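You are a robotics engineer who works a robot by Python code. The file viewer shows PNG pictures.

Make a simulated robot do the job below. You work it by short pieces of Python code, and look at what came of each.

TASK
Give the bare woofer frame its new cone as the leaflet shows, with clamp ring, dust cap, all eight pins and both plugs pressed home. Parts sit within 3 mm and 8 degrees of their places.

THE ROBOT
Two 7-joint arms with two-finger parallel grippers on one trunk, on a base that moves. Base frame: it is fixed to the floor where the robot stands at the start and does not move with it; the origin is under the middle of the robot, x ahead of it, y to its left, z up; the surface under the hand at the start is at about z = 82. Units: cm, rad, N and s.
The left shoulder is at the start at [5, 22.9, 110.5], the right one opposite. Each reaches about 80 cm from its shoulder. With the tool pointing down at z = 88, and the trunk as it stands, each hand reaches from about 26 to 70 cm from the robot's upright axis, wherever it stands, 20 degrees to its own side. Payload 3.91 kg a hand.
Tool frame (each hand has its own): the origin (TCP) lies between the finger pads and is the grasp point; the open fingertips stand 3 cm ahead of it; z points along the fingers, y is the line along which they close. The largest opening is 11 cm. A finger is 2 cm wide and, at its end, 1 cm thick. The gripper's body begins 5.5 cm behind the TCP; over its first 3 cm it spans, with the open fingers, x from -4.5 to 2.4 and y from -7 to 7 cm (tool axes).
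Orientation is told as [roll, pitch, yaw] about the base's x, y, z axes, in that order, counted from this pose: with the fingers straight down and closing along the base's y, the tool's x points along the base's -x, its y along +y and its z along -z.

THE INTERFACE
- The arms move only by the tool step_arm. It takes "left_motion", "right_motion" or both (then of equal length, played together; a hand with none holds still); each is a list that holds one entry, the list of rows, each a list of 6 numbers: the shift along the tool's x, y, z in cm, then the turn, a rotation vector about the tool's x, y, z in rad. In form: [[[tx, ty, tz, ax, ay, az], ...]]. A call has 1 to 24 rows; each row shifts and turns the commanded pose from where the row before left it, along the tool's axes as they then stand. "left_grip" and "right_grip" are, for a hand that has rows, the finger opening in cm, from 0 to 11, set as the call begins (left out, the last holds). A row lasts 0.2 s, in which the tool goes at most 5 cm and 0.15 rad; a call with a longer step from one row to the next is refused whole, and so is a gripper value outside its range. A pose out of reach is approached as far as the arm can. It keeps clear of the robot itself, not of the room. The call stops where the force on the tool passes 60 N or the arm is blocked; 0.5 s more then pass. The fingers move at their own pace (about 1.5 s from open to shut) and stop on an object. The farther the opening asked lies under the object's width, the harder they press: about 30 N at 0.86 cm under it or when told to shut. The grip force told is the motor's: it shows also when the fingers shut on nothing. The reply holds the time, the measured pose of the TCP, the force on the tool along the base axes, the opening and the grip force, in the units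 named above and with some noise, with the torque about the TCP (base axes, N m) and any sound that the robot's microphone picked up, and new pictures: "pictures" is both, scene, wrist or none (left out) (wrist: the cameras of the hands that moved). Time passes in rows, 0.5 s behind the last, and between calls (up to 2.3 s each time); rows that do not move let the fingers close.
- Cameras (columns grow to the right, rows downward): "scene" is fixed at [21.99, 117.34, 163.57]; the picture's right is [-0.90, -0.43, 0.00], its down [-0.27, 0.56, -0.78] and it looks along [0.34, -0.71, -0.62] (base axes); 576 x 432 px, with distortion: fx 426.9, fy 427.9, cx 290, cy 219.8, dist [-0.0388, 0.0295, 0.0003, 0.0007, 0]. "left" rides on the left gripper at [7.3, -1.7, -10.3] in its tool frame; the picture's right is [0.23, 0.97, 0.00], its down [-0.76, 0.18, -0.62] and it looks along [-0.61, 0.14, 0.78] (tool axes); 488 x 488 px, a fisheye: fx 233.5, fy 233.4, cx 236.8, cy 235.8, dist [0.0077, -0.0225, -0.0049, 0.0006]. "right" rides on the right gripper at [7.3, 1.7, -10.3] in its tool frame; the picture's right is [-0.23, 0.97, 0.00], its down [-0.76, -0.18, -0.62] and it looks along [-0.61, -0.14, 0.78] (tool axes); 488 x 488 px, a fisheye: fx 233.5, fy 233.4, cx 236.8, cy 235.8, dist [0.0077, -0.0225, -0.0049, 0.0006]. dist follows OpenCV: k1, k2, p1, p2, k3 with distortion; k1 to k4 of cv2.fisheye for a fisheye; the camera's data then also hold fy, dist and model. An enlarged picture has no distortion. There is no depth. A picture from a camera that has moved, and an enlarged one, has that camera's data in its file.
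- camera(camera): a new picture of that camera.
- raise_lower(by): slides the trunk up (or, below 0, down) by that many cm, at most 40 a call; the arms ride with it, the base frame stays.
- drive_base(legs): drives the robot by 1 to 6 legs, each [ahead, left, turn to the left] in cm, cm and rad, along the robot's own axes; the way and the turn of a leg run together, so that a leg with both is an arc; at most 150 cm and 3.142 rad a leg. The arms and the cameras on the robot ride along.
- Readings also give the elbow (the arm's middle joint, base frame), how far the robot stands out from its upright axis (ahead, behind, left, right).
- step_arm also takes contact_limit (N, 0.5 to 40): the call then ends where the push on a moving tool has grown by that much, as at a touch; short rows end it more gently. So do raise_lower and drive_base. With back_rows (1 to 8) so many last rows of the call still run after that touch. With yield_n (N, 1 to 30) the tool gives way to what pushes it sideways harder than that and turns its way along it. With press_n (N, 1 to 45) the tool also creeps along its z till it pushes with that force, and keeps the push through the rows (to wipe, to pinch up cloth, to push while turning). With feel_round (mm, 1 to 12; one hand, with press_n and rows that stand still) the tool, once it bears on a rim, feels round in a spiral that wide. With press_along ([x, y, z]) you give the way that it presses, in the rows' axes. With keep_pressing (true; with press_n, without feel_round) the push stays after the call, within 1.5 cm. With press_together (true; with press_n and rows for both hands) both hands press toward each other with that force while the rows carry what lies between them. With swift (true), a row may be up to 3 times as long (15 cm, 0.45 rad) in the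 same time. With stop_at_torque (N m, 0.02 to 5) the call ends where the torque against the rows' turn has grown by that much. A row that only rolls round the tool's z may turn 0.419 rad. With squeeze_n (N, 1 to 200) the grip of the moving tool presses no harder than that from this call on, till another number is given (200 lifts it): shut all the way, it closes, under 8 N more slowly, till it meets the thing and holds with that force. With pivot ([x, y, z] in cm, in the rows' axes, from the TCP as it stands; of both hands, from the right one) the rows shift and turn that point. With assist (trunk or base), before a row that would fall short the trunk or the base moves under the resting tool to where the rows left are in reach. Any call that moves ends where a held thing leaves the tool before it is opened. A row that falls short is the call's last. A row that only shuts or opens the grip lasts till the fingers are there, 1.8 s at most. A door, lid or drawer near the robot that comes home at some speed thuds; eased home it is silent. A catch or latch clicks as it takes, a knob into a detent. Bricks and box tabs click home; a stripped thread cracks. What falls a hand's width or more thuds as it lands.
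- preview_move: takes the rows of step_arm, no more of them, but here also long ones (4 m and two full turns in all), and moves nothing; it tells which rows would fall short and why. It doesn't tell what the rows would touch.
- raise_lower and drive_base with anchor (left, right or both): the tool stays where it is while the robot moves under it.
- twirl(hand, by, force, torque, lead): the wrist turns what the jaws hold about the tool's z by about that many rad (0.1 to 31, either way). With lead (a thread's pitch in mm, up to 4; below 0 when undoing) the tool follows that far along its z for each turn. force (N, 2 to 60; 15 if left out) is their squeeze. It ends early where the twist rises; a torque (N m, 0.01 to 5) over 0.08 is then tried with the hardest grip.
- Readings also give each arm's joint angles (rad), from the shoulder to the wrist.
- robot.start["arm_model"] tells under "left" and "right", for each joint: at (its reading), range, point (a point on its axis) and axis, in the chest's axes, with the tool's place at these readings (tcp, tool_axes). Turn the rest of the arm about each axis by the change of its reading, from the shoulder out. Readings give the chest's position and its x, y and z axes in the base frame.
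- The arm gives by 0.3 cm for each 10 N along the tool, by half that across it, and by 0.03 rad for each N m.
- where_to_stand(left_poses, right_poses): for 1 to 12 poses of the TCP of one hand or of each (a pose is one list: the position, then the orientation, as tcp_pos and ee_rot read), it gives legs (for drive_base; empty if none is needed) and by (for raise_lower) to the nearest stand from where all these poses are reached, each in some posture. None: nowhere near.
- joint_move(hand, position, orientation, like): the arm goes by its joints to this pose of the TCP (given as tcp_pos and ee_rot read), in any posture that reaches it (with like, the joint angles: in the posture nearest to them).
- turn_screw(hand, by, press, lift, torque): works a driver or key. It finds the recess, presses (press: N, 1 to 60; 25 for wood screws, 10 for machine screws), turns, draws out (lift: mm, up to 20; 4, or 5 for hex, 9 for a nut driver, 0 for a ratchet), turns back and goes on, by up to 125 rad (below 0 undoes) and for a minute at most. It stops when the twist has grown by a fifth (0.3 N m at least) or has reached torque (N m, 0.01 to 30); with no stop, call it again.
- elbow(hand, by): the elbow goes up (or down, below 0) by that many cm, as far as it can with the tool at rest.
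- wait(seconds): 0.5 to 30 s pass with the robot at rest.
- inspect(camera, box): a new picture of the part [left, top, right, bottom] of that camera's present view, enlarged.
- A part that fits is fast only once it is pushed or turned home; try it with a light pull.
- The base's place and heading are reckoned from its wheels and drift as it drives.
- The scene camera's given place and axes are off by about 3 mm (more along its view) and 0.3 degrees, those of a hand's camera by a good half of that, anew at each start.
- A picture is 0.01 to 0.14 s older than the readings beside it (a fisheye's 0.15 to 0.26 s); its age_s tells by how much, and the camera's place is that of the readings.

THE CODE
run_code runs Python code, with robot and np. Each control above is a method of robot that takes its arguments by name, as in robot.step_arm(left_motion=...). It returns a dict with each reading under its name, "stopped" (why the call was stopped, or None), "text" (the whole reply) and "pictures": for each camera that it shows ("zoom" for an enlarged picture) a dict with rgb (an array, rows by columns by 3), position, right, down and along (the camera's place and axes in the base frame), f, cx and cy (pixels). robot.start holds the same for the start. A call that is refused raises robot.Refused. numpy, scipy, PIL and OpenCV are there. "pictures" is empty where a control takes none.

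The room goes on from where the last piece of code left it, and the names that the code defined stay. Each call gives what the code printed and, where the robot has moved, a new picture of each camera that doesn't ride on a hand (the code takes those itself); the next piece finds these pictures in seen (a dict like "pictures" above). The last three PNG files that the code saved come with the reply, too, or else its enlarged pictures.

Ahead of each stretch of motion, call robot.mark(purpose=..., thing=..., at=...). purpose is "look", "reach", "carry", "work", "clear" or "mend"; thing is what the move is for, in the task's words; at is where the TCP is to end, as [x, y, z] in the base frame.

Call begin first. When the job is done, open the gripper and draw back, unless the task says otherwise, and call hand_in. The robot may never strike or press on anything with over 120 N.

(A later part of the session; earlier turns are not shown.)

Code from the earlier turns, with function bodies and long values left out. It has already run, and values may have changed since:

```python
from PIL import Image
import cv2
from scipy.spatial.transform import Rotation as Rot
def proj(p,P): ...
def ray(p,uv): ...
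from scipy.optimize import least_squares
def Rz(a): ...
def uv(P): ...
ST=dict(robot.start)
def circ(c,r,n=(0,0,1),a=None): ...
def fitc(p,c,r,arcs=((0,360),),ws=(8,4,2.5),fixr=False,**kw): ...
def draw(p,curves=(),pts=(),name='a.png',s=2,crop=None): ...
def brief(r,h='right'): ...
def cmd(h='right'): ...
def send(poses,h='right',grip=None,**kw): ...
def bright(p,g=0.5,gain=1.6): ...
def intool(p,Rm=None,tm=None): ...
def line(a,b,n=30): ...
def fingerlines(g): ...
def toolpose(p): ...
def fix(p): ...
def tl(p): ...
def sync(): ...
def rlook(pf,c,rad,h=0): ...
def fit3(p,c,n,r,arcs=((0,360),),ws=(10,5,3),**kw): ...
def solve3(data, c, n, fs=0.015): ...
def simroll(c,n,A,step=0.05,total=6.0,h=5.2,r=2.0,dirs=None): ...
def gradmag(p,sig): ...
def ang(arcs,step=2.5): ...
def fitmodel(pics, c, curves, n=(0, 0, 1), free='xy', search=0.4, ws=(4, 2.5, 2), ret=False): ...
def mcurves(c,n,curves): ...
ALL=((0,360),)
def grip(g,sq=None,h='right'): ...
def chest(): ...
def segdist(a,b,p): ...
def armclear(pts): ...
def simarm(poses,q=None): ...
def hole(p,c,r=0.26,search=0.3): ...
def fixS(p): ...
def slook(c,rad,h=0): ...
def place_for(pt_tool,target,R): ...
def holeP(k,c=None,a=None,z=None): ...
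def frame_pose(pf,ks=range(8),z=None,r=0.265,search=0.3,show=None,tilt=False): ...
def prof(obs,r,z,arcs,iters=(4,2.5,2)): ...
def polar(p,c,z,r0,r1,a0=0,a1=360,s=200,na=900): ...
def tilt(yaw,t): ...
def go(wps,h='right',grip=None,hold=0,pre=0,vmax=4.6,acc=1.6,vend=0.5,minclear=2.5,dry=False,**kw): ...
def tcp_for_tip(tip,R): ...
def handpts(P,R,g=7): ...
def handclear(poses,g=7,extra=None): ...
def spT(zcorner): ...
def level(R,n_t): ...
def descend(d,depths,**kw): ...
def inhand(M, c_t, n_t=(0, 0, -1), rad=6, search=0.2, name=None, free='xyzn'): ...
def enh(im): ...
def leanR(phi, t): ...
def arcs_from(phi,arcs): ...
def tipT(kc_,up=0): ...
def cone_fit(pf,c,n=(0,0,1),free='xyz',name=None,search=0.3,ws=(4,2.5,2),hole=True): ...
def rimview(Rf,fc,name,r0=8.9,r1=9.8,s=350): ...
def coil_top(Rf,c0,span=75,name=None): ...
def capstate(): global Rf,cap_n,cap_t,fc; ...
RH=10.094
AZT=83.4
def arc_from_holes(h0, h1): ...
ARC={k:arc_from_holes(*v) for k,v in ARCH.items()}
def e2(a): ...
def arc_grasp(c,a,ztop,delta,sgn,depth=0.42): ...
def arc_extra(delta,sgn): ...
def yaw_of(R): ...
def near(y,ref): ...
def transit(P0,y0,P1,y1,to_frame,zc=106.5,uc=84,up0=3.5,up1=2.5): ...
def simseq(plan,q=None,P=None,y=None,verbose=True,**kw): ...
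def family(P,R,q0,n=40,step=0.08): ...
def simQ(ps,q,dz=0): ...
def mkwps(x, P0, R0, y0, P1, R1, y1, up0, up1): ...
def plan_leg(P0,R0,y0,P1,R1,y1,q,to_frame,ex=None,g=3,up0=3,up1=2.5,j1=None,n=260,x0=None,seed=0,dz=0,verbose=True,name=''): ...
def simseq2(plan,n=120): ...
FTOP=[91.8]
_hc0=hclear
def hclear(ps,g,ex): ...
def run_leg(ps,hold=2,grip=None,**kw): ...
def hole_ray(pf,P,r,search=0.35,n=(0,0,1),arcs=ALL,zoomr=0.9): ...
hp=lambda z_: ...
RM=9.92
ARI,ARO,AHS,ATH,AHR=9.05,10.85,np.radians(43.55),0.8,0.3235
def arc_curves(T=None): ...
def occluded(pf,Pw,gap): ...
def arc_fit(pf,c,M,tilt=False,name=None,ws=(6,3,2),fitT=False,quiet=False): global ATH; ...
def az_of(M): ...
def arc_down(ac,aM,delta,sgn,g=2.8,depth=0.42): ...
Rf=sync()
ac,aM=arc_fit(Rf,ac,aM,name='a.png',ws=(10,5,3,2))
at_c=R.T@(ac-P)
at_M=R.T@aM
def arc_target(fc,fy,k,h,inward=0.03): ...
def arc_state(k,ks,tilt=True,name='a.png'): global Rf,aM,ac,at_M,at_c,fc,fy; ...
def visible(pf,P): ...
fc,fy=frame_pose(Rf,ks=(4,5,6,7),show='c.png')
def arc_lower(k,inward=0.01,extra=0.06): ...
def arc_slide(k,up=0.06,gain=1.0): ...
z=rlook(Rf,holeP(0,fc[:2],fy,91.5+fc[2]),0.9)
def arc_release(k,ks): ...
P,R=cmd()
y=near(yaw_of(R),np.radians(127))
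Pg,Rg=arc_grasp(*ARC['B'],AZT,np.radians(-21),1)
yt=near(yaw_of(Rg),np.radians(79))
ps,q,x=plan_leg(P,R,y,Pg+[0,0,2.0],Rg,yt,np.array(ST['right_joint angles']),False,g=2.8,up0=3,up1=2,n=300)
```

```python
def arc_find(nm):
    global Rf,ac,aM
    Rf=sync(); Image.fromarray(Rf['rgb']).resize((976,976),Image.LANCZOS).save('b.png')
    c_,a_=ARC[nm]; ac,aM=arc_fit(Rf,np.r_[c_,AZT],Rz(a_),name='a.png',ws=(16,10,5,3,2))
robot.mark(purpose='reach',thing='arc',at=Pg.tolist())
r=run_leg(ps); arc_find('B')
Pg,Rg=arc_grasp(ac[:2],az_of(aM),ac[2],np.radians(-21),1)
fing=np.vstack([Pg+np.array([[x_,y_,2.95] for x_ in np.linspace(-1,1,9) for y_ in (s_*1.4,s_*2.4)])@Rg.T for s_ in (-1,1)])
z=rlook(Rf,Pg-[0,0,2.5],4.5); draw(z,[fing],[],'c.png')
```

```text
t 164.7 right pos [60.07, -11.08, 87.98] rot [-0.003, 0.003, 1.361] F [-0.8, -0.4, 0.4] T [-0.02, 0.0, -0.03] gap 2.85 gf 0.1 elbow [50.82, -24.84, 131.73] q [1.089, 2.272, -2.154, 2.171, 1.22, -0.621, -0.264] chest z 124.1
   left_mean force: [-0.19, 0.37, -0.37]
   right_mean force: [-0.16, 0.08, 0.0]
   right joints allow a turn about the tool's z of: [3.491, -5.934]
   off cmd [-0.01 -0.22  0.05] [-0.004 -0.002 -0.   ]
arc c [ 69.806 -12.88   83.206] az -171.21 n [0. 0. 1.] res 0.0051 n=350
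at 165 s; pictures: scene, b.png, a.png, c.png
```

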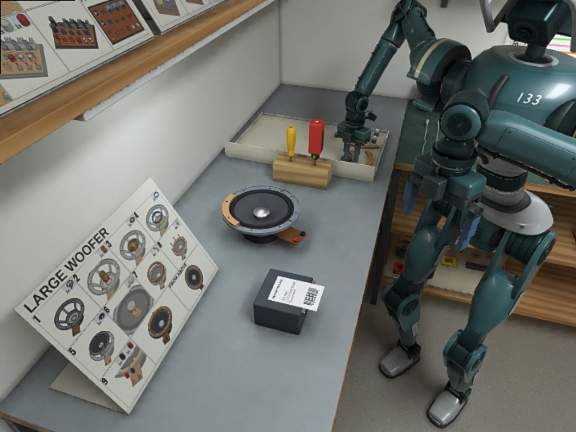

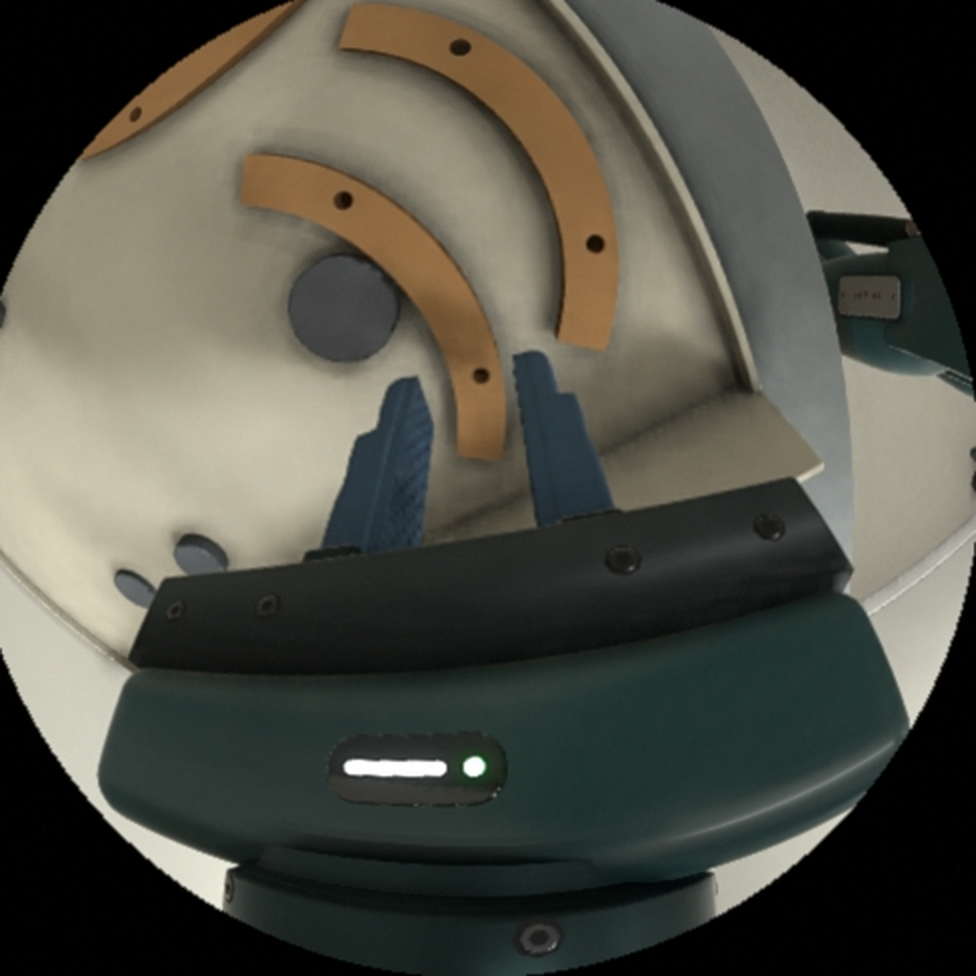

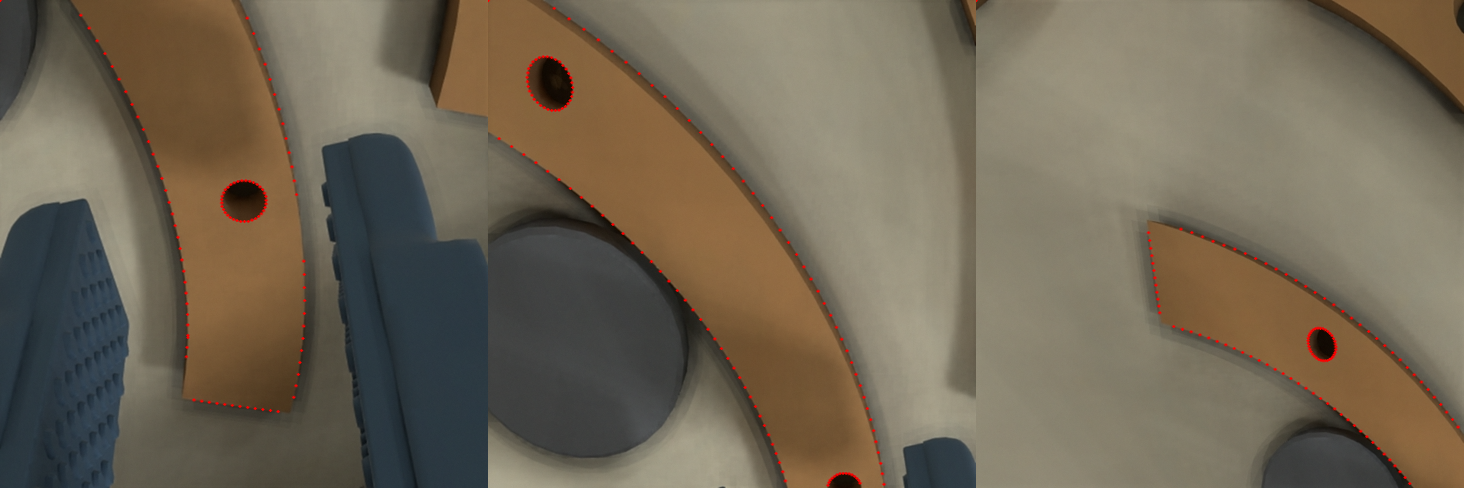

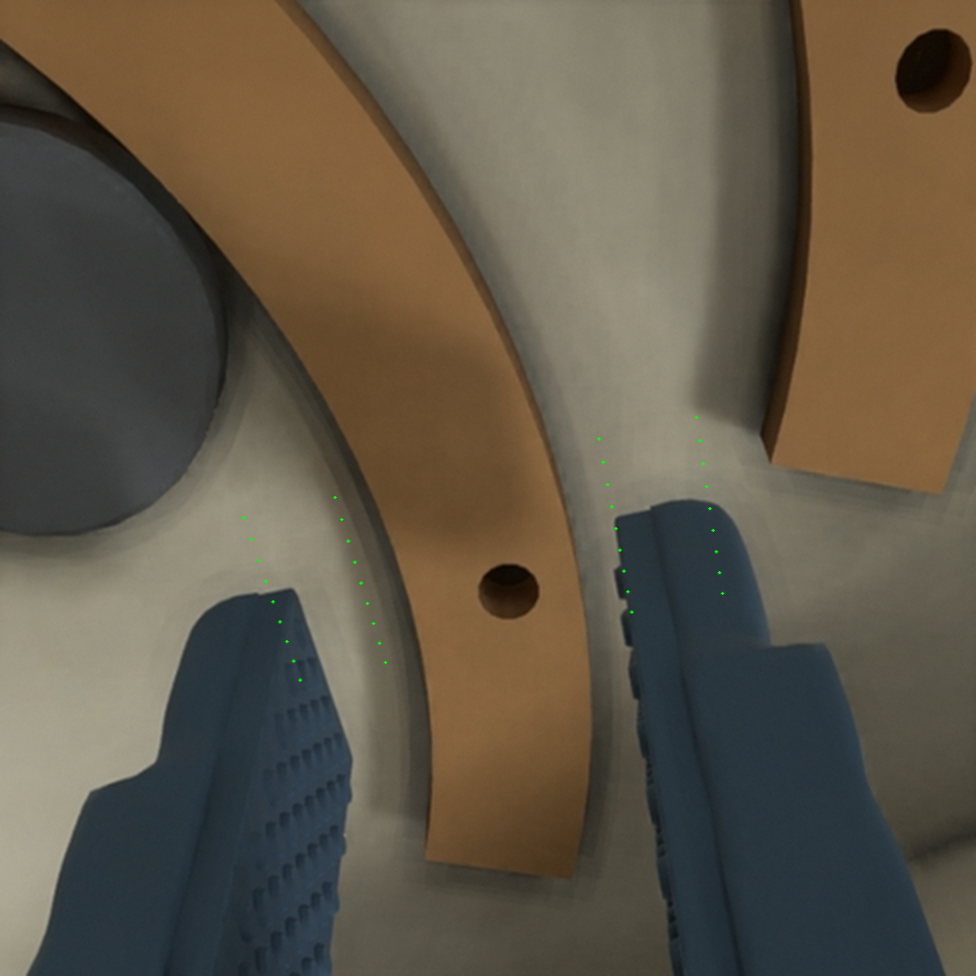

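```python
def arc_pick(delta,sgn):
    global Rf,ac,aM,at_c,at_M
    r,Rf,ac,aM=arc_down(ac,aM,delta,sgn); P,R=cmd(); gp=R.T@(ac+aM@np.r_[RM*e2(delta),0]-P)
    if r['stopped'] or abs(r['right_mean force'][2])>1.5 or abs(gp[1])>0.2 or not 2.35<gp[2]<2.65: print('NOT CLOSING'); return False
    r=grip(0,18); Rf=sync(); ac,aM=arc_fit(Rf,ac,aM,name='a.png',ws=(14,8,4,3,2)); P,R=cmd(); at_c=R.T@(ac-P); at_M=R.T@aM; print('grip point',(at_c+at_M@np.r_[RM*e2(delta),0]).round(3)); return True
def arc_plan(k,delta,sgn,ynom,yfn,**kw):
    P,R=cmd(); y=near(yaw_of(R),np.radians(ynom)); Pp,Rp=arc_target(np.r_[70.2,35.14,0],np.radians(-7.3),k,1.5); yf=near(yaw_of(Rp),np.radians(yfn))
    ps,q,x=plan_leg(P,R,y,Pp,Rp,yf,np.array(ST['right_joint angles']),True,ex=arc_extra(delta,sgn),g=1.9,up0=3.5,up1=1.5,n=350,**kw)
    print(' | '.join('%.0f %.0f %.1f'%(*uv(p_[0]),p_[0][2]) for p_ in ps)); return ps,Pp
if arc_pick(np.radians(-21),1): ps,Pp=arc_plan(3,np.radians(-21),1,79,197)
```

```text
t 166.2 right pos [60.11, -10.83, 85.94] rot [-0.003, 0.003, 1.362] F [0.7, -0.6, 0.2] T [-0.01, 0.02, -0.01] gap 2.85 gf 0.1 elbow [52.29, -24.46, 130.22] q [1.129, 2.211, -2.224, 2.129, 1.161, -0.59, -0.204] chest z 124.1
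   left_mean force: [-0.08, 0.0, -0.13]
   right_mean force: [0.06, -0.13, -0.07]
   right joints allow a turn about the tool's z of: [3.491, -5.76]
   off cmd [-0.   -0.05  0.2 ] [-0.004 -0.002  0.004]
arc c [ 69.737 -12.946  83.248] az -171.18 n [0. 0. 1.] res 0.0044 n=344 
grip point in tool [0.096 0.129 2.64 ] yaw err 0.14
t 167.2 right pos [60.11, -10.81, 85.94] rot [-0.003, 0.003, 1.362] F [0.4, 0.2, -0.6] T [-0.04, 0.03, 0.01] gap 1.74 gf 17.4 elbow [52.29, -24.46, 130.22] q [1.129, 2.211, -2.224, 2.129, 1.162, -0.59, -0.204] chest z 124.1
   left_mean force: [-0.02, -0.01, -0.06]
   right_mean force: [0.07, 0.39, 0.32]
   right joints allow a turn about the tool's z of: [3.491, -5.76]
   off cmd [-0.07 -0.03  0.05] [-0.001 -0.001  0.001]
arc c [ 69.851 -13.103  83.271] az -172.09 n [0. 0. 1.] res 0.0047 n=287 
grip point [ 0.102 -0.022  2.617]
 cost 13.0 20 rows arm 7.2 hand 2.8 wall 2.3 err 0.00 dq 0.23 mar 0.26 L 66 q [ 1.16  1.31 -1.36  1.61  1.46 -1.39 -2.03] x [ 84.9 -14.5  96.3  83.2  -2.   99.4   0.5   0.8]
58 -19 87.2 | 58 -19 89.6 | 59 -19 91.0 | 63 -19 92.1 | 67 -19 93.0 | 71 -19 93.7 | 76 -18 94.2 | 80 -17 94.8 | 84 -16 95.5 | 85 -14 96.3 | 85 -12 97.3 | 84 -8 98.4 | 84 -4 99.2 | 83 -0 99.4 | 81 4 99.3 | 79 8 99.0 | 77 12 98.5 | 76 14 97.7 | 76 15 96.4 | 76 15 95.9
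at 167 s; pictures: scene, a.png
```

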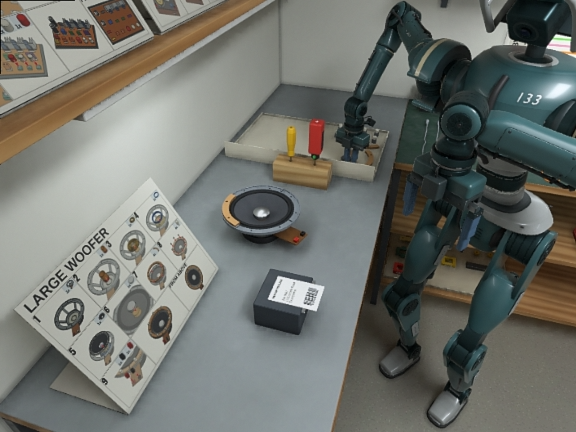

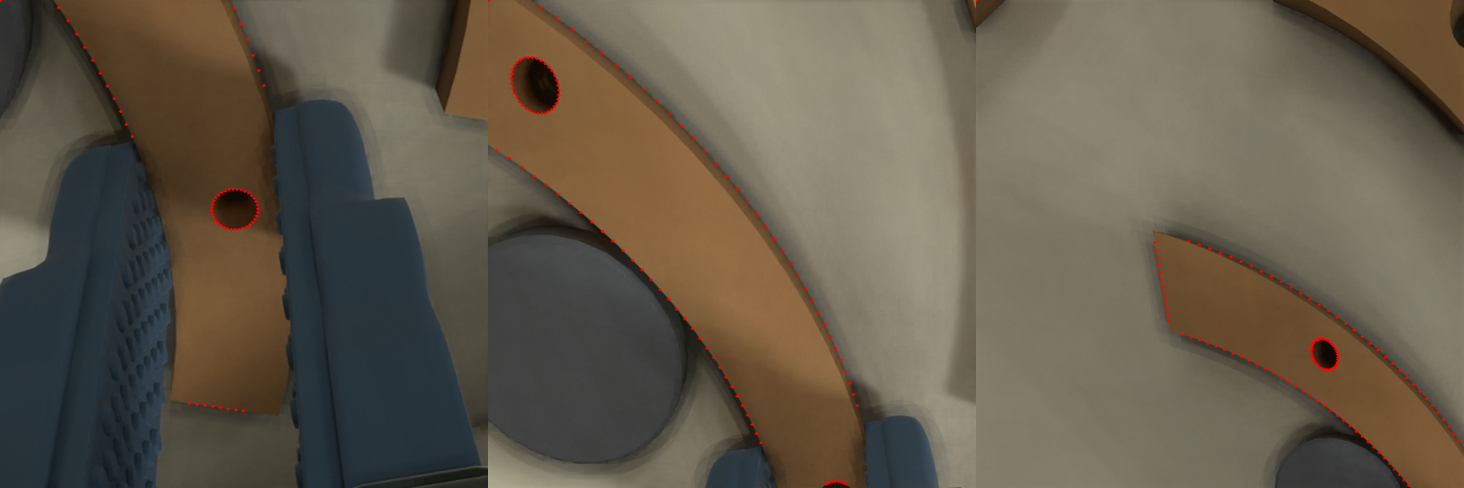

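```python
_hc1=hclear; WCL=[1.5]
def hclear(ps,g,ex):
    mn,wc=_hc1(ps,g,ex); w0=_hc0(ps,g,ex)[1]; return mn,min(wc,w0-WCL[0])
ps,Pp=arc_plan(3,np.radians(-21),1,79,197)
robot.mark(purpose='carry',thing='arc',at=(Pp-[0,0,1.5]).tolist())
r=run_leg(ps)
Image.fromarray(sync()['rgb']).resize((976,976),Image.LANCZOS).save('b.png')
arc_state(3,(2,3,4,5))
```

```text
cost 18.4 21 rows arm 7.5 hand 2.8 wall 1.1 err 0.00 dq 0.26 mar 0.26 L 70 q [ 1.21  1.31 -1.42  1.61  1.47 -1.38 -2.03] x [ 85.  -19.4  94.5  83.    0.5  99.8   0.4   0.8]
58 -19 87.1 | 58 -19 89.6 | 60 -20 90.8 | 64 -20 91.7 | 68 -20 92.2 | 73 -20 92.6 | 77 -20 93.0 | 81 -20 93.5 | 85 -20 94.1 | 85 -19 95.0 | 85 -16 96.1 | 85 -12 97.4 | 84 -8 98.6 | 84 -4 99.4 | 83 0 99.8 | 81 5 99.7 | 79 9 99.4 | 77 12 98.7 | 76 14 97.8 | 76 15 96.4 | 76 15 95.9
t 171.9 right pos [72.96, 25.43, 95.97] rot [-0.002, 0.003, -2.833] F [0.5, -0.9, -0.6] T [0.0, 0.0, -0.02] gap 1.74 gf 17.1 elbow [66.75, -2.91, 120.86] q [1.178, 1.306, -1.393, 1.607, 1.459, -1.37, -2.032] chest z 124.6
   left_mean force: [-0.22, -0.41, -0.19]
   right_mean force: [-0.05, 0.13, -0.09]
   right joints allow a turn about the tool's z of: [4.887, -0.873]
   off cmd [ 0.02 -0.17  0.05] [ 0.001 -0.001 -0.001]
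frame from holes [2, 3] [70.165 35.047 -0.019] yaw -7.31  res 0.0000
arc c [70.088 34.984 93.469] az -52.19 n [ 0.001 -0.004  1.   ] res 0.0042 n=282 
  at -43.6: radial 0.070 tang -0.050 up 1.653
  at -22.5: radial 0.040 tang -0.070 up 1.649
  at   0.0: radial 0.003 tang -0.079 up 1.650
  at  22.5: radial -0.036 tang -0.072 up 1.658
  at  43.6: radial -0.066 tang -0.053 up 1.669
  grip point in tool [ 3.68  -0.619  2.627]
at 172 s; pictures: scene, b.png, c.png, a.png
```

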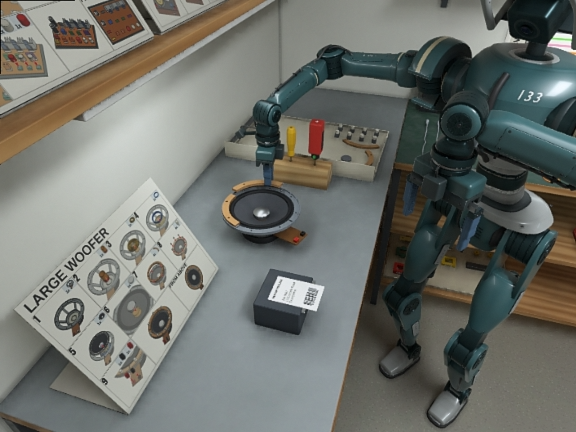

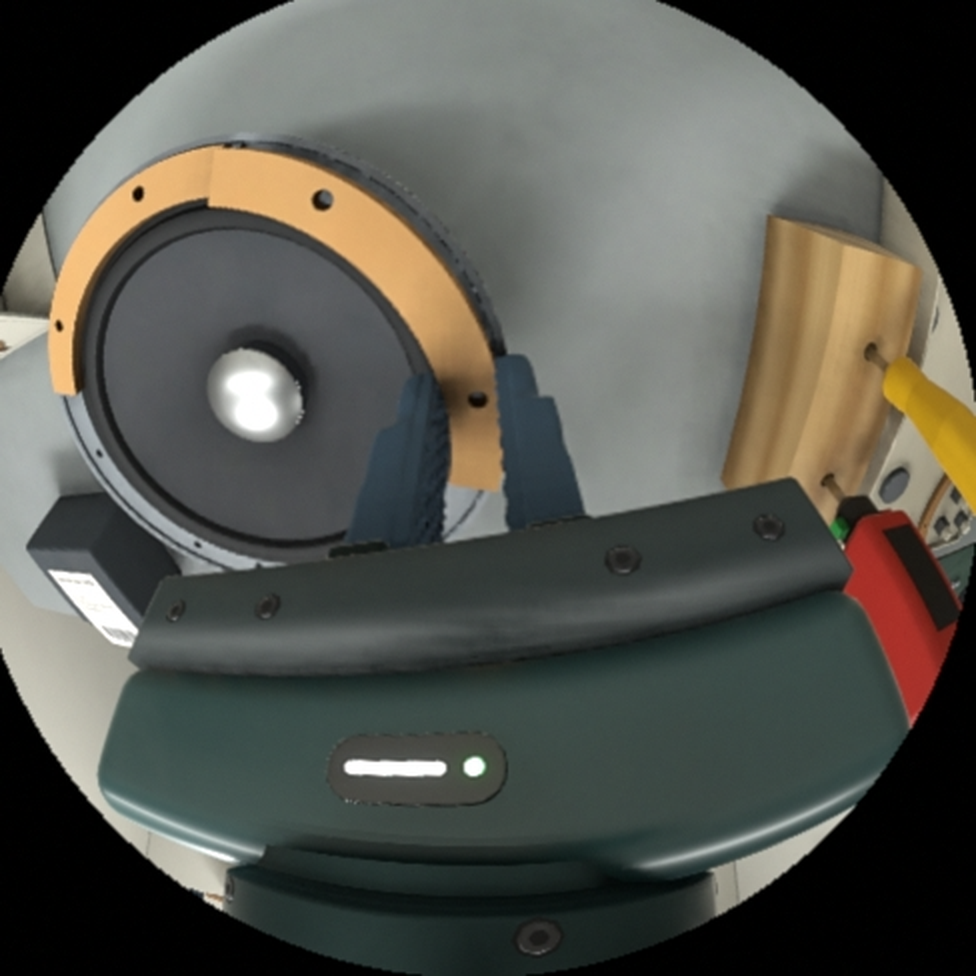

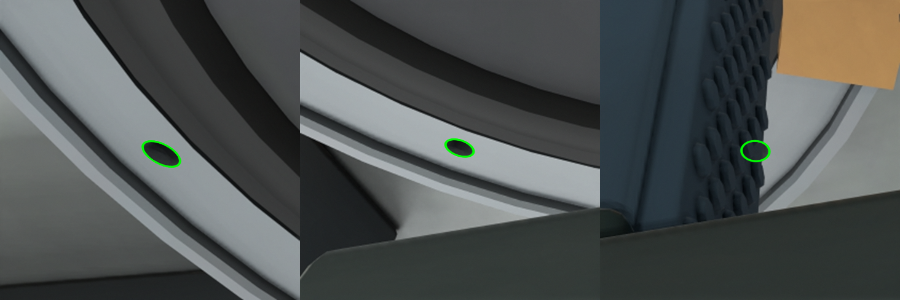

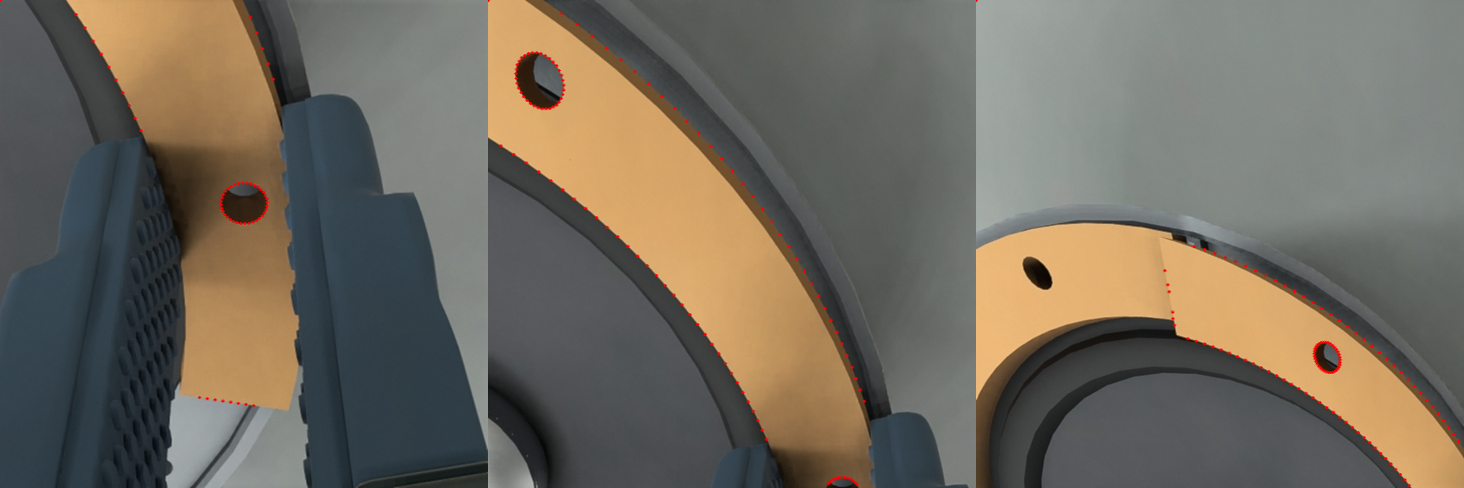

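```python
HOFF={0:(0.024,-0.009),1:(0.004,-0.021)}   # holes covered by a placed arc: radial, tangential offset
PINNED=set()
def hloc(k):
    a=np.pi/8+k*np.pi/4
    if k in HOFF: return np.r_[(RH+HOFF[k][0])*e2(a)+HOFF[k][1]*e2(a+np.pi/2),0.8],AHR
    return np.r_[RH*e2(a),0],0.265
FR=[np.array([70.2,35.14,0.0]),np.radians(-7.31)]
def frame_pose(pf,ks=range(8),show=None,search=0.3,tilt=False,quiet=False):
    obs=[]; ims=[]; gap=ST['right_finger_gap']
    for k in ks:
        if k in PINNED: continue
        L,r=hloc(k); P=FR[0]+[0,0,91]+Rz(FR[1])@L
        if not visible(pf,P) or occluded(pf,P[None],gap)[0]: continue
        try:
            zz=rlook(pf,P,1.0); c,_,res=fitmodel(zz,P,[(r,0,ALL)],search=search,ws=(3,2)); c,rr,res,pts=fitc(zz,c,r,ws=(2,))
        except Exception as e: continue
        good=abs(rr-r)<0.02 and res<0.009 and len(pts)>100
        im=cv2.resize(draw(zz,[circ(c,r)],name=None,s=1),(240,240)); cv2.putText(im,'%d %s'%(k,'ok' if good else 'no'),(5,20),0,0.7,(255,0,0),2); ims.append(im)
        if good: obs.append((k,ray(zz,proj(zz,c))[0],L))
    if show and ims: Image.fromarray(np.hstack(ims)).save(show)
    o_=pf['position']
    def f(v):
        Q=Rot.from_rotvec([v[4]*tilt,v[5]*tilt,0]).as_matrix()@Rz(v[3]); c=np.r_[v[:2],91+v[2]]
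        return np.concatenate([np.cross(c+Q@L-o_,d) for k,d,L in obs]+[1e-4*v[4:],[0.02*(v[2]),1.0*(v[3]-FR[1])]])
    o=least_squares(f,[*FR[0],FR[1],0,0])
    if not quiet: print('frame from holes',[k for k,_,_ in obs],o.x[:3].round(3),'yaw %.2f'%np.degrees(o.x[3]),o.x[4:].round(4) if tilt else '','res %.4f'%np.abs(o.fun).max())
    return o.x[:3],o.x[3]
arc_state(3,(0,1,2,3,4,5))
frame_pose(Rf,ks=(0,1,2,3),tilt=True);
```

```text
frame from holes [0, 1, 2] [70.176 35.068 -0.029] yaw -7.18  res 0.0034
arc c [70.086 34.984 93.454] az -52.17 n [ 0.001 -0.002  1.   ] res 0.0043 n=283 
  at -43.6: radial 0.093 tang -0.080 up 1.664
  at -22.5: radial 0.058 tang -0.108 up 1.659
  at   0.0: radial 0.011 tang -0.122 up 1.658
  at  22.5: radial -0.037 tang -0.117 up 1.661
  at  43.6: radial -0.077 tang -0.096 up 1.666
  grip point in tool [ 3.68  -0.621  2.629]
frame from holes [0, 1, 2] [70.174 35.046 -0.003] yaw -7.27 [-0.001 -0.002] res 0.0008
at 172 s; pictures: c.png, a.png
```

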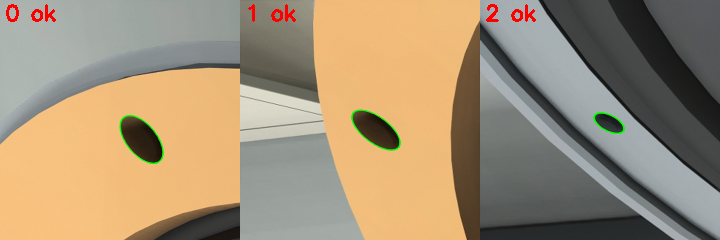

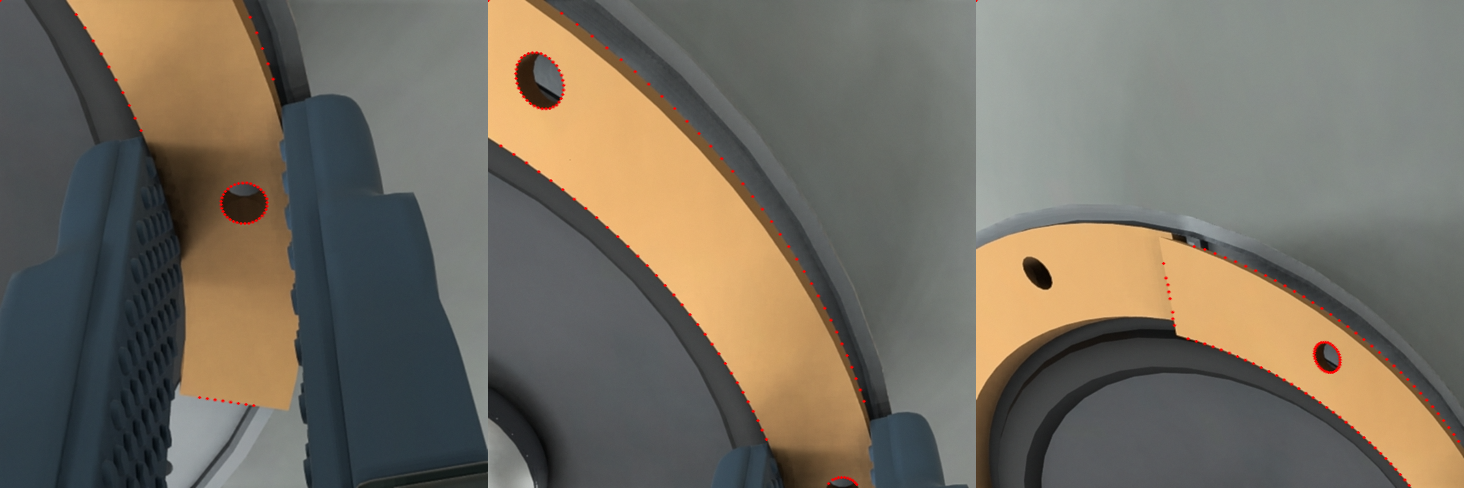

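```python
def occluded(pf,Pw,gap):
    P,R=toolpose(pf); o=R.T@(pf['position']-P); q=(Pw-P)@R; occ=np.zeros(len(q),bool)
    for t in np.linspace(0.0,0.97,80):
        p=q+(o-q)*t; ay=np.abs(p[:,1]); th=np.where(p[:,2]>1.0,1.2,1.9)
        occ|=(np.abs(p[:,0])<1.2)&(ay>gap/2-0.15)&(ay<gap/2+th)&(p[:,2]<3.1)&(p[:,2]>-5.5)
        occ|=(p[:,0]<2.45)&(p[:,0]>-4.7)&(ay<7.0)&(p[:,2]<-5.45)
    return occ
fc,fy=frame_pose(Rf,ks=(0,1,2,3))
Pp,Rp=arc_target(fc,fy,3,0.7,0.015)
r=go([(Pp,Rp)],hold=2)
arc_state(3,(0,1,2,3,4,5))
```

```text
frame from holes [0, 1, 2, 3] [70.175 35.064 -0.022] yaw -7.20  res 0.0044
t 172.8 right pos [72.99, 25.46, 95.02] rot [-0.002, 0.003, -2.833] F [-0.3, -0.2, -0.4] T [0.04, 0.01, 0.02] gap 1.74 gf 17.0 elbow [66.77, -3.27, 120.92] q [1.161, 1.299, -1.398, 1.597, 1.452, -1.347, -2.033] chest z 124.6
   left_mean force: [0.18, -0.09, 0.18]
   right_mean force: [-0.24, -0.29, -0.16]
   right joints allow a turn about the tool's z of: [4.887, -0.873]
   off cmd [ 0.07 -0.06 -0.08] [ 0.001  0.    -0.   ]
frame from holes [0, 1, 2, 3] [70.089 35.241 -0.05 ] yaw -7.30  res 0.0031
arc c [70.047 35.128 92.463] az -52.28 n [ 0.001 -0.001  1.   ] res 0.0046 n=291 
  at -43.6: radial 0.116 tang -0.026 up 0.701
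  at -22.5: radial 0.098 tang -0.066 up 0.700
  at   0.0: radial 0.063 tang -0.098 up 0.700
  at  22.5: radial 0.019 tang -0.115 up 0.703
  at  43.6: radial -0.025 tang -0.114 up 0.706
  grip point in tool [ 3.681 -0.62   2.62 ]
at 173 s; pictures: scene, c.png, a.png
```

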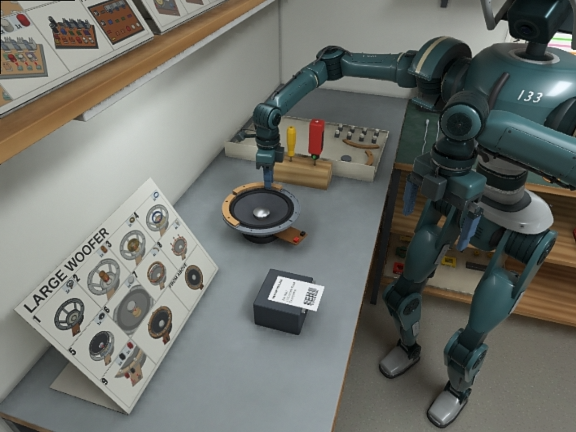

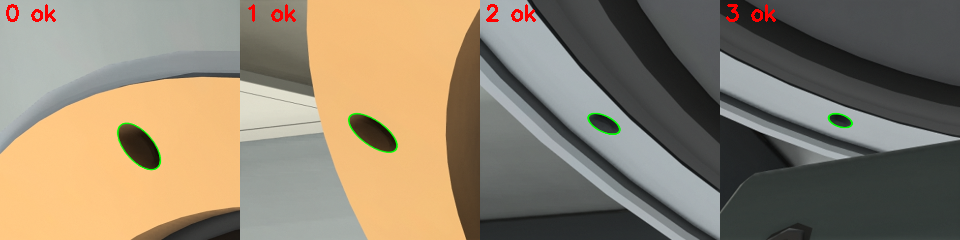

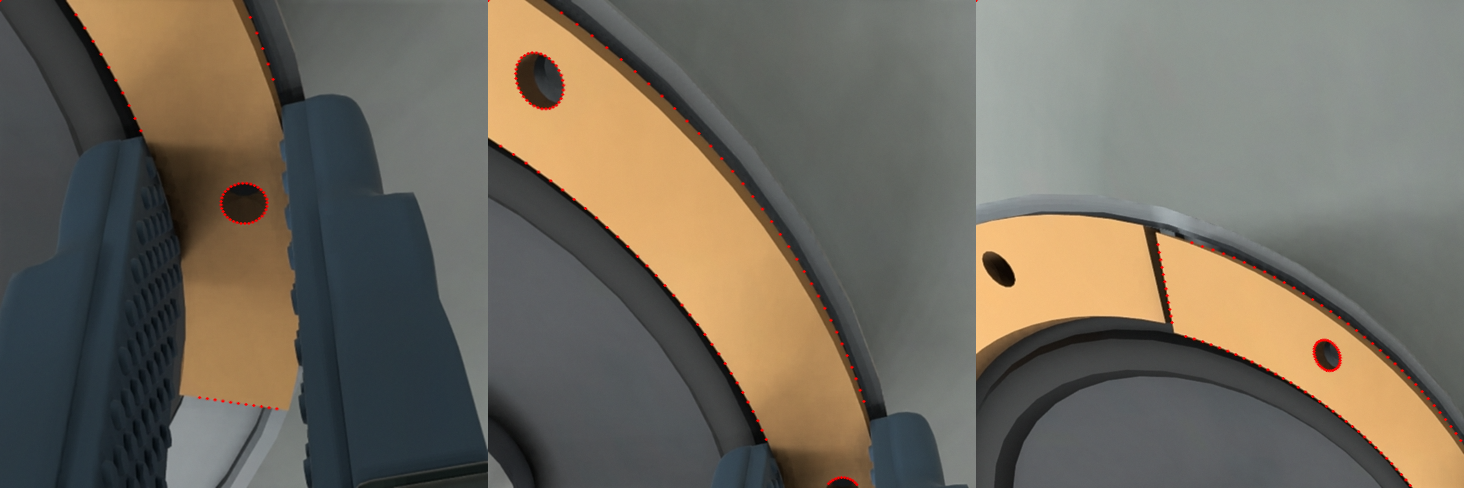

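```python
r=arc_lower(3,inward=0.02,extra=0.02); arc_state(3,(0,1,2,3,4,5))
z=rlook(Rf,holeP(7,fc[:2],fy,91.5+fc[2]),0.9); Image.fromarray(bright(z)['rgb']).resize((700,700),Image.LANCZOS).save('b.png')
```

```text
t 174.6 right pos [73.02, 25.51, 94.22] rot [-0.002, 0.003, -2.833] F [-1.5, 0.0, 0.3] T [-0.02, 0.01, 0.02] gap 1.74 gf 17.3 elbow [66.58, -2.73, 120.86] q [1.201, 1.292, -1.466, 1.587, 1.461, -1.316, -2.032] chest z 124.6
   left_mean force: [-0.03, 0.22, 0.11]
   right_mean force: [-0.1, -0.1, 0.05]
   right joints allow a turn about the tool's z of: [4.887, -0.873]
   off cmd [ 0.2  -0.19 -0.12] [ 0.    -0.001  0.001]
frame from holes [0, 1, 2] [70.233 35.117 -0.171] yaw -7.22  res 0.0034
arc c [70.153 35.095 91.667] az -52.21 n [ 0.    -0.001  1.   ] res 0.0054 n=257 
  at -43.6: radial 0.030 tang -0.075 up 0.030
  at -22.5: radial 0.000 tang -0.080 up 0.030
  at   0.0: radial -0.032 tang -0.074 up 0.030
  at  22.5: radial -0.059 tang -0.056 up 0.032
  at  43.6: radial -0.076 tang -0.031 up 0.035
  grip point in tool [ 3.677 -0.627  2.628]
at 175 s; pictures: scene, c.png, a.png, b.png
```

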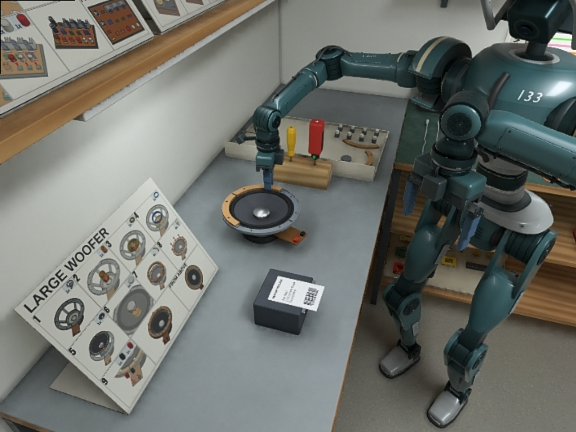

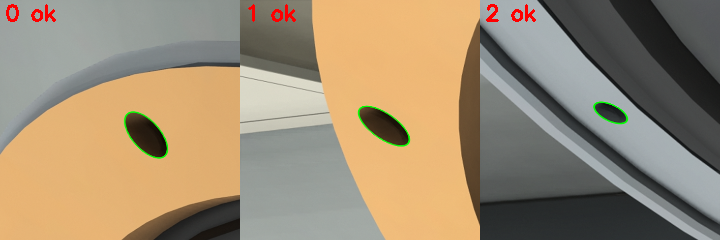

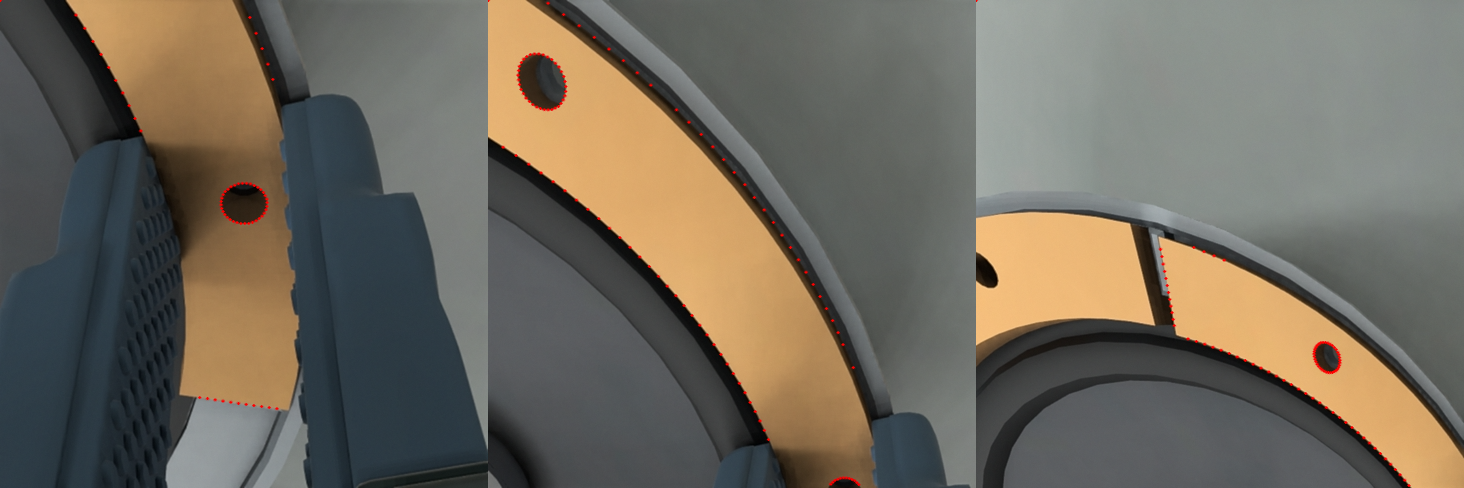

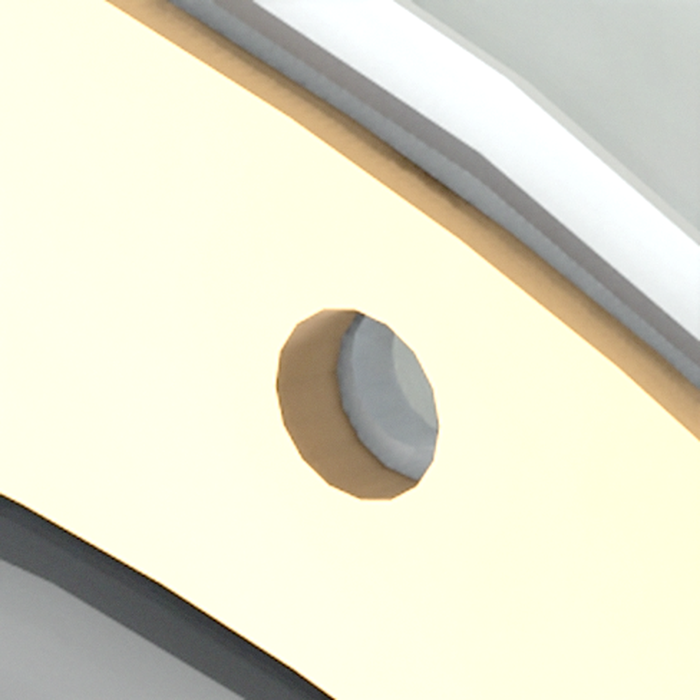

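```python
r=arc_slide(3,up=-0.01,gain=1.0); arc_state(3,(0,1,2,3,4,5))
z=rlook(Rf,holeP(7,fc[:2],fy,91.5+fc[2]),0.9); Image.fromarray(bright(z)['rgb']).resize((700,700),Image.LANCZOS).save('b.png')
```

```text
slide [ 0.077  0.023 -0.01 ] -0.02
t 175.3 right pos [73.17, 25.53, 94.34] rot [-0.002, 0.003, -2.833] F [-0.5, 0.8, -0.9] T [-0.01, 0.03, -0.02] gap 1.74 gf 16.9 elbow [66.58, -2.73, 120.86] q [1.201, 1.29, -1.466, 1.581, 1.463, -1.318, -2.035] chest z 124.6
   left_mean force: [-0.4, -0.23, 0.07]
   right_mean force: [-0.28, -0.1, 0.2]
   right joints allow a turn about the tool's z of: [4.887, -0.873]
   off cmd [ 0.18 -0.03  0.07] [-0.    -0.001  0.001]
frame from holes [0, 1, 2] [70.206 35.136 -0.031] yaw -7.22  res 0.0039
arc c [70.263 35.157 91.807] az -52.24 n [ 0.001 -0.004  1.   ] res 0.0057 n=251 
  at -43.6: radial -0.027 tang 0.051 up -0.000
  at -22.5: radial -0.006 tang 0.057 up -0.003
  at   0.0: radial 0.018 tang 0.055 up -0.001
  at  22.5: radial 0.039 tang 0.044 up 0.008
  at  43.6: radial 0.053 tang 0.027 up 0.020
  grip point in tool [ 3.678 -0.627  2.628]
at 175 s; pictures: scene, c.png, a.png, b.png
```

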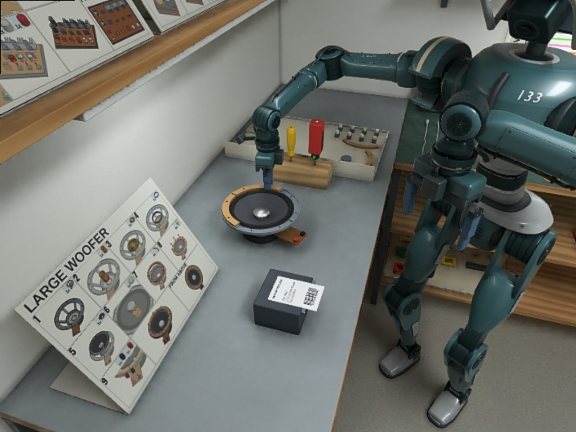

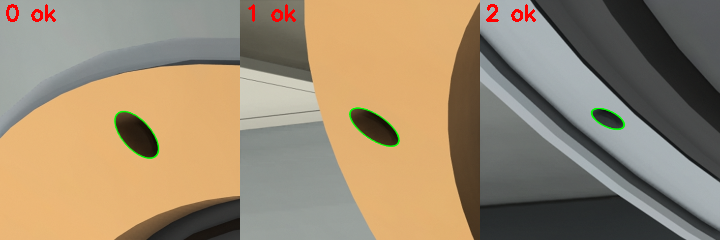

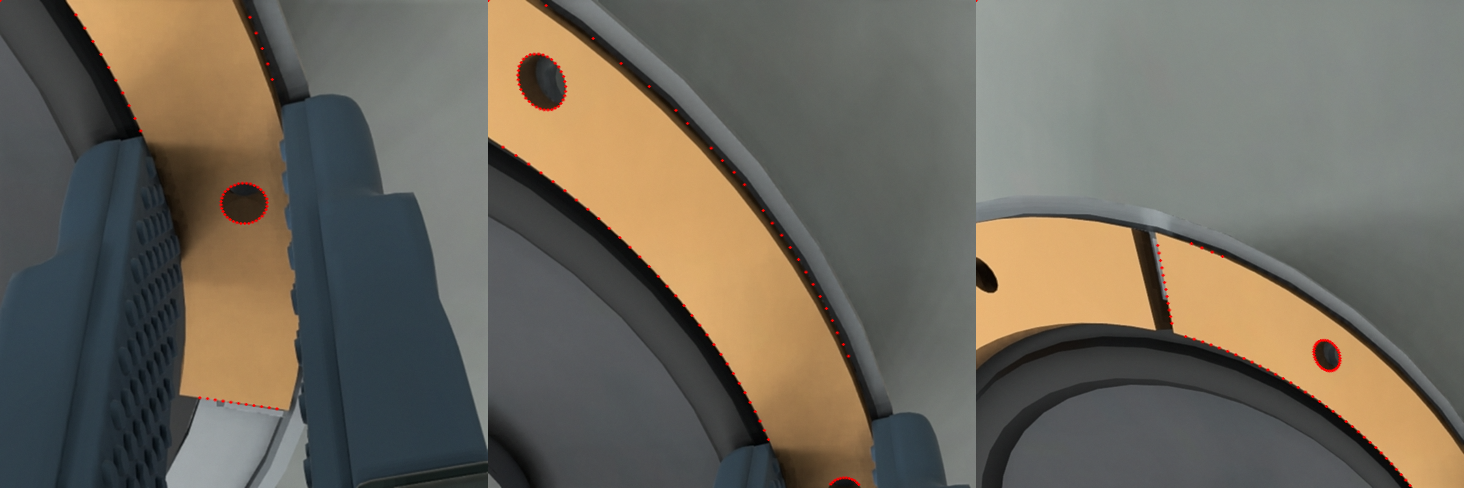

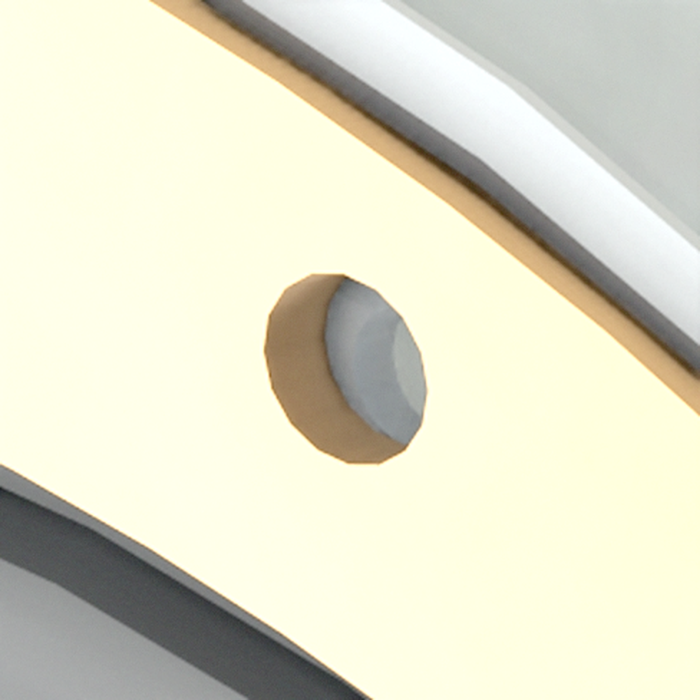

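```python
def record_arc(k):
    F=Rz(fy)
    for j,s_ in ((2*k,-1),(2*k+1,1)):
        a=np.pi/8+j*np.pi/4; d=Rz(a).T@(F.T@(ac+aM@np.r_[RH*e2(s_*np.pi/8),0]-np.r_[fc[:2],0]))-[RH,0,0]; HOFF[j]=(round(d[0],3),round(d[1],3))
    print(HOFF)
def plan_reach(nm,delta,sgn,ynom,ytn,**kw):
    P,R=cmd(); y=near(yaw_of(R),np.radians(ynom))
    Pg,Rg=arc_grasp(*ARC[nm],AZT,delta,sgn); yt=near(yaw_of(Rg),np.radians(ytn))
    ps,q,x=plan_leg(P,R,y,Pg+[0,0,2.0],Rg,yt,np.array(ST['right_joint angles']),False,g=2.8,up0=3,up1=2,n=350,**kw)
    print(' | '.join('%.0f %.0f %.1f'%(*uv(p_[0]),p_[0][2]) for p_ in ps)); return ps,Pg
r=arc_release(3,(0,1,2,3,4,5)); record_arc(3)
WCL[0]=0.7
ps,Pg=plan_reach('A',0,1,197,98)
```

```text
t 176.3 right pos [73.0, 25.63, 94.6] rot [0.004, 0.005, -2.834] F [0.0, 0.2, -0.1] T [0.01, 0.0, 0.04] gap 2.83 gf 0.1 elbow [66.67, -2.61, 120.93] q [1.204, 1.29, -1.464, 1.587, 1.457, -1.328, -2.03] chest z 124.6
   right joints allow a turn about the tool's z of: [4.887, -0.873]
   off cmd [-0.02  0.04 -0.03] [-0.007 -0.004  0.   ]
frame from holes [0, 1, 2, 3] [70.083 35.078 -0.002] yaw -7.28  res 0.0024
arc c [70.138 35.127 91.862] az -52.24 n [ 0.007 -0.009  1.   ] res 0.0051 n=310 
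  at -43.6: radial -0.055 tang 0.056 up -0.022
  at -22.5: radial -0.033 tang 0.072 up -0.044
  at   0.0: radial -0.006 tang 0.080 up -0.051
  at  22.5: radial 0.023 tang 0.077 up -0.041
  at  43.6: radial 0.046 tang 0.064 up -0.017
  grip point in tool [ 3.73  -0.616  2.839]
{0: (0.024, -0.009), 1: (0.004, -0.021), 6: (np.float64(-0.033), np.float64(0.072)), 7: (np.float64(0.023), np.float64(0.077))}
 cost 14.0 20 rows arm 7.8 hand 2.8 wall 2.2 err 0.01 dq 0.18 mar 0.10 L 73 q [ 1.06  2.43 -2.35  2.18  1.14 -0.45 -0.75] x [ 86.4  -4.1  99.1  78.  -19.3  93.    0.4   0.7]
76 15 95.8 | 76 15 97.7 | 77 13 98.3 | 80 9 98.6 | 83 6 98.9 | 85 2 99.0 | 86 -3 99.1 | 86 -7 98.8 | 84 -11 97.4 | 82 -14 95.6 | 80 -18 93.9 | 77 -20 92.7 | 72 -22 92.3 | 68 -23 92.0 | 63 -24 91.8 | 59 -24 91.6 | 55 -25 91.2 | 52 -25 90.2 | 51 -25 88.4 | 51 -25 87.9
at 176 s; pictures: scene, c.png, a.png
```

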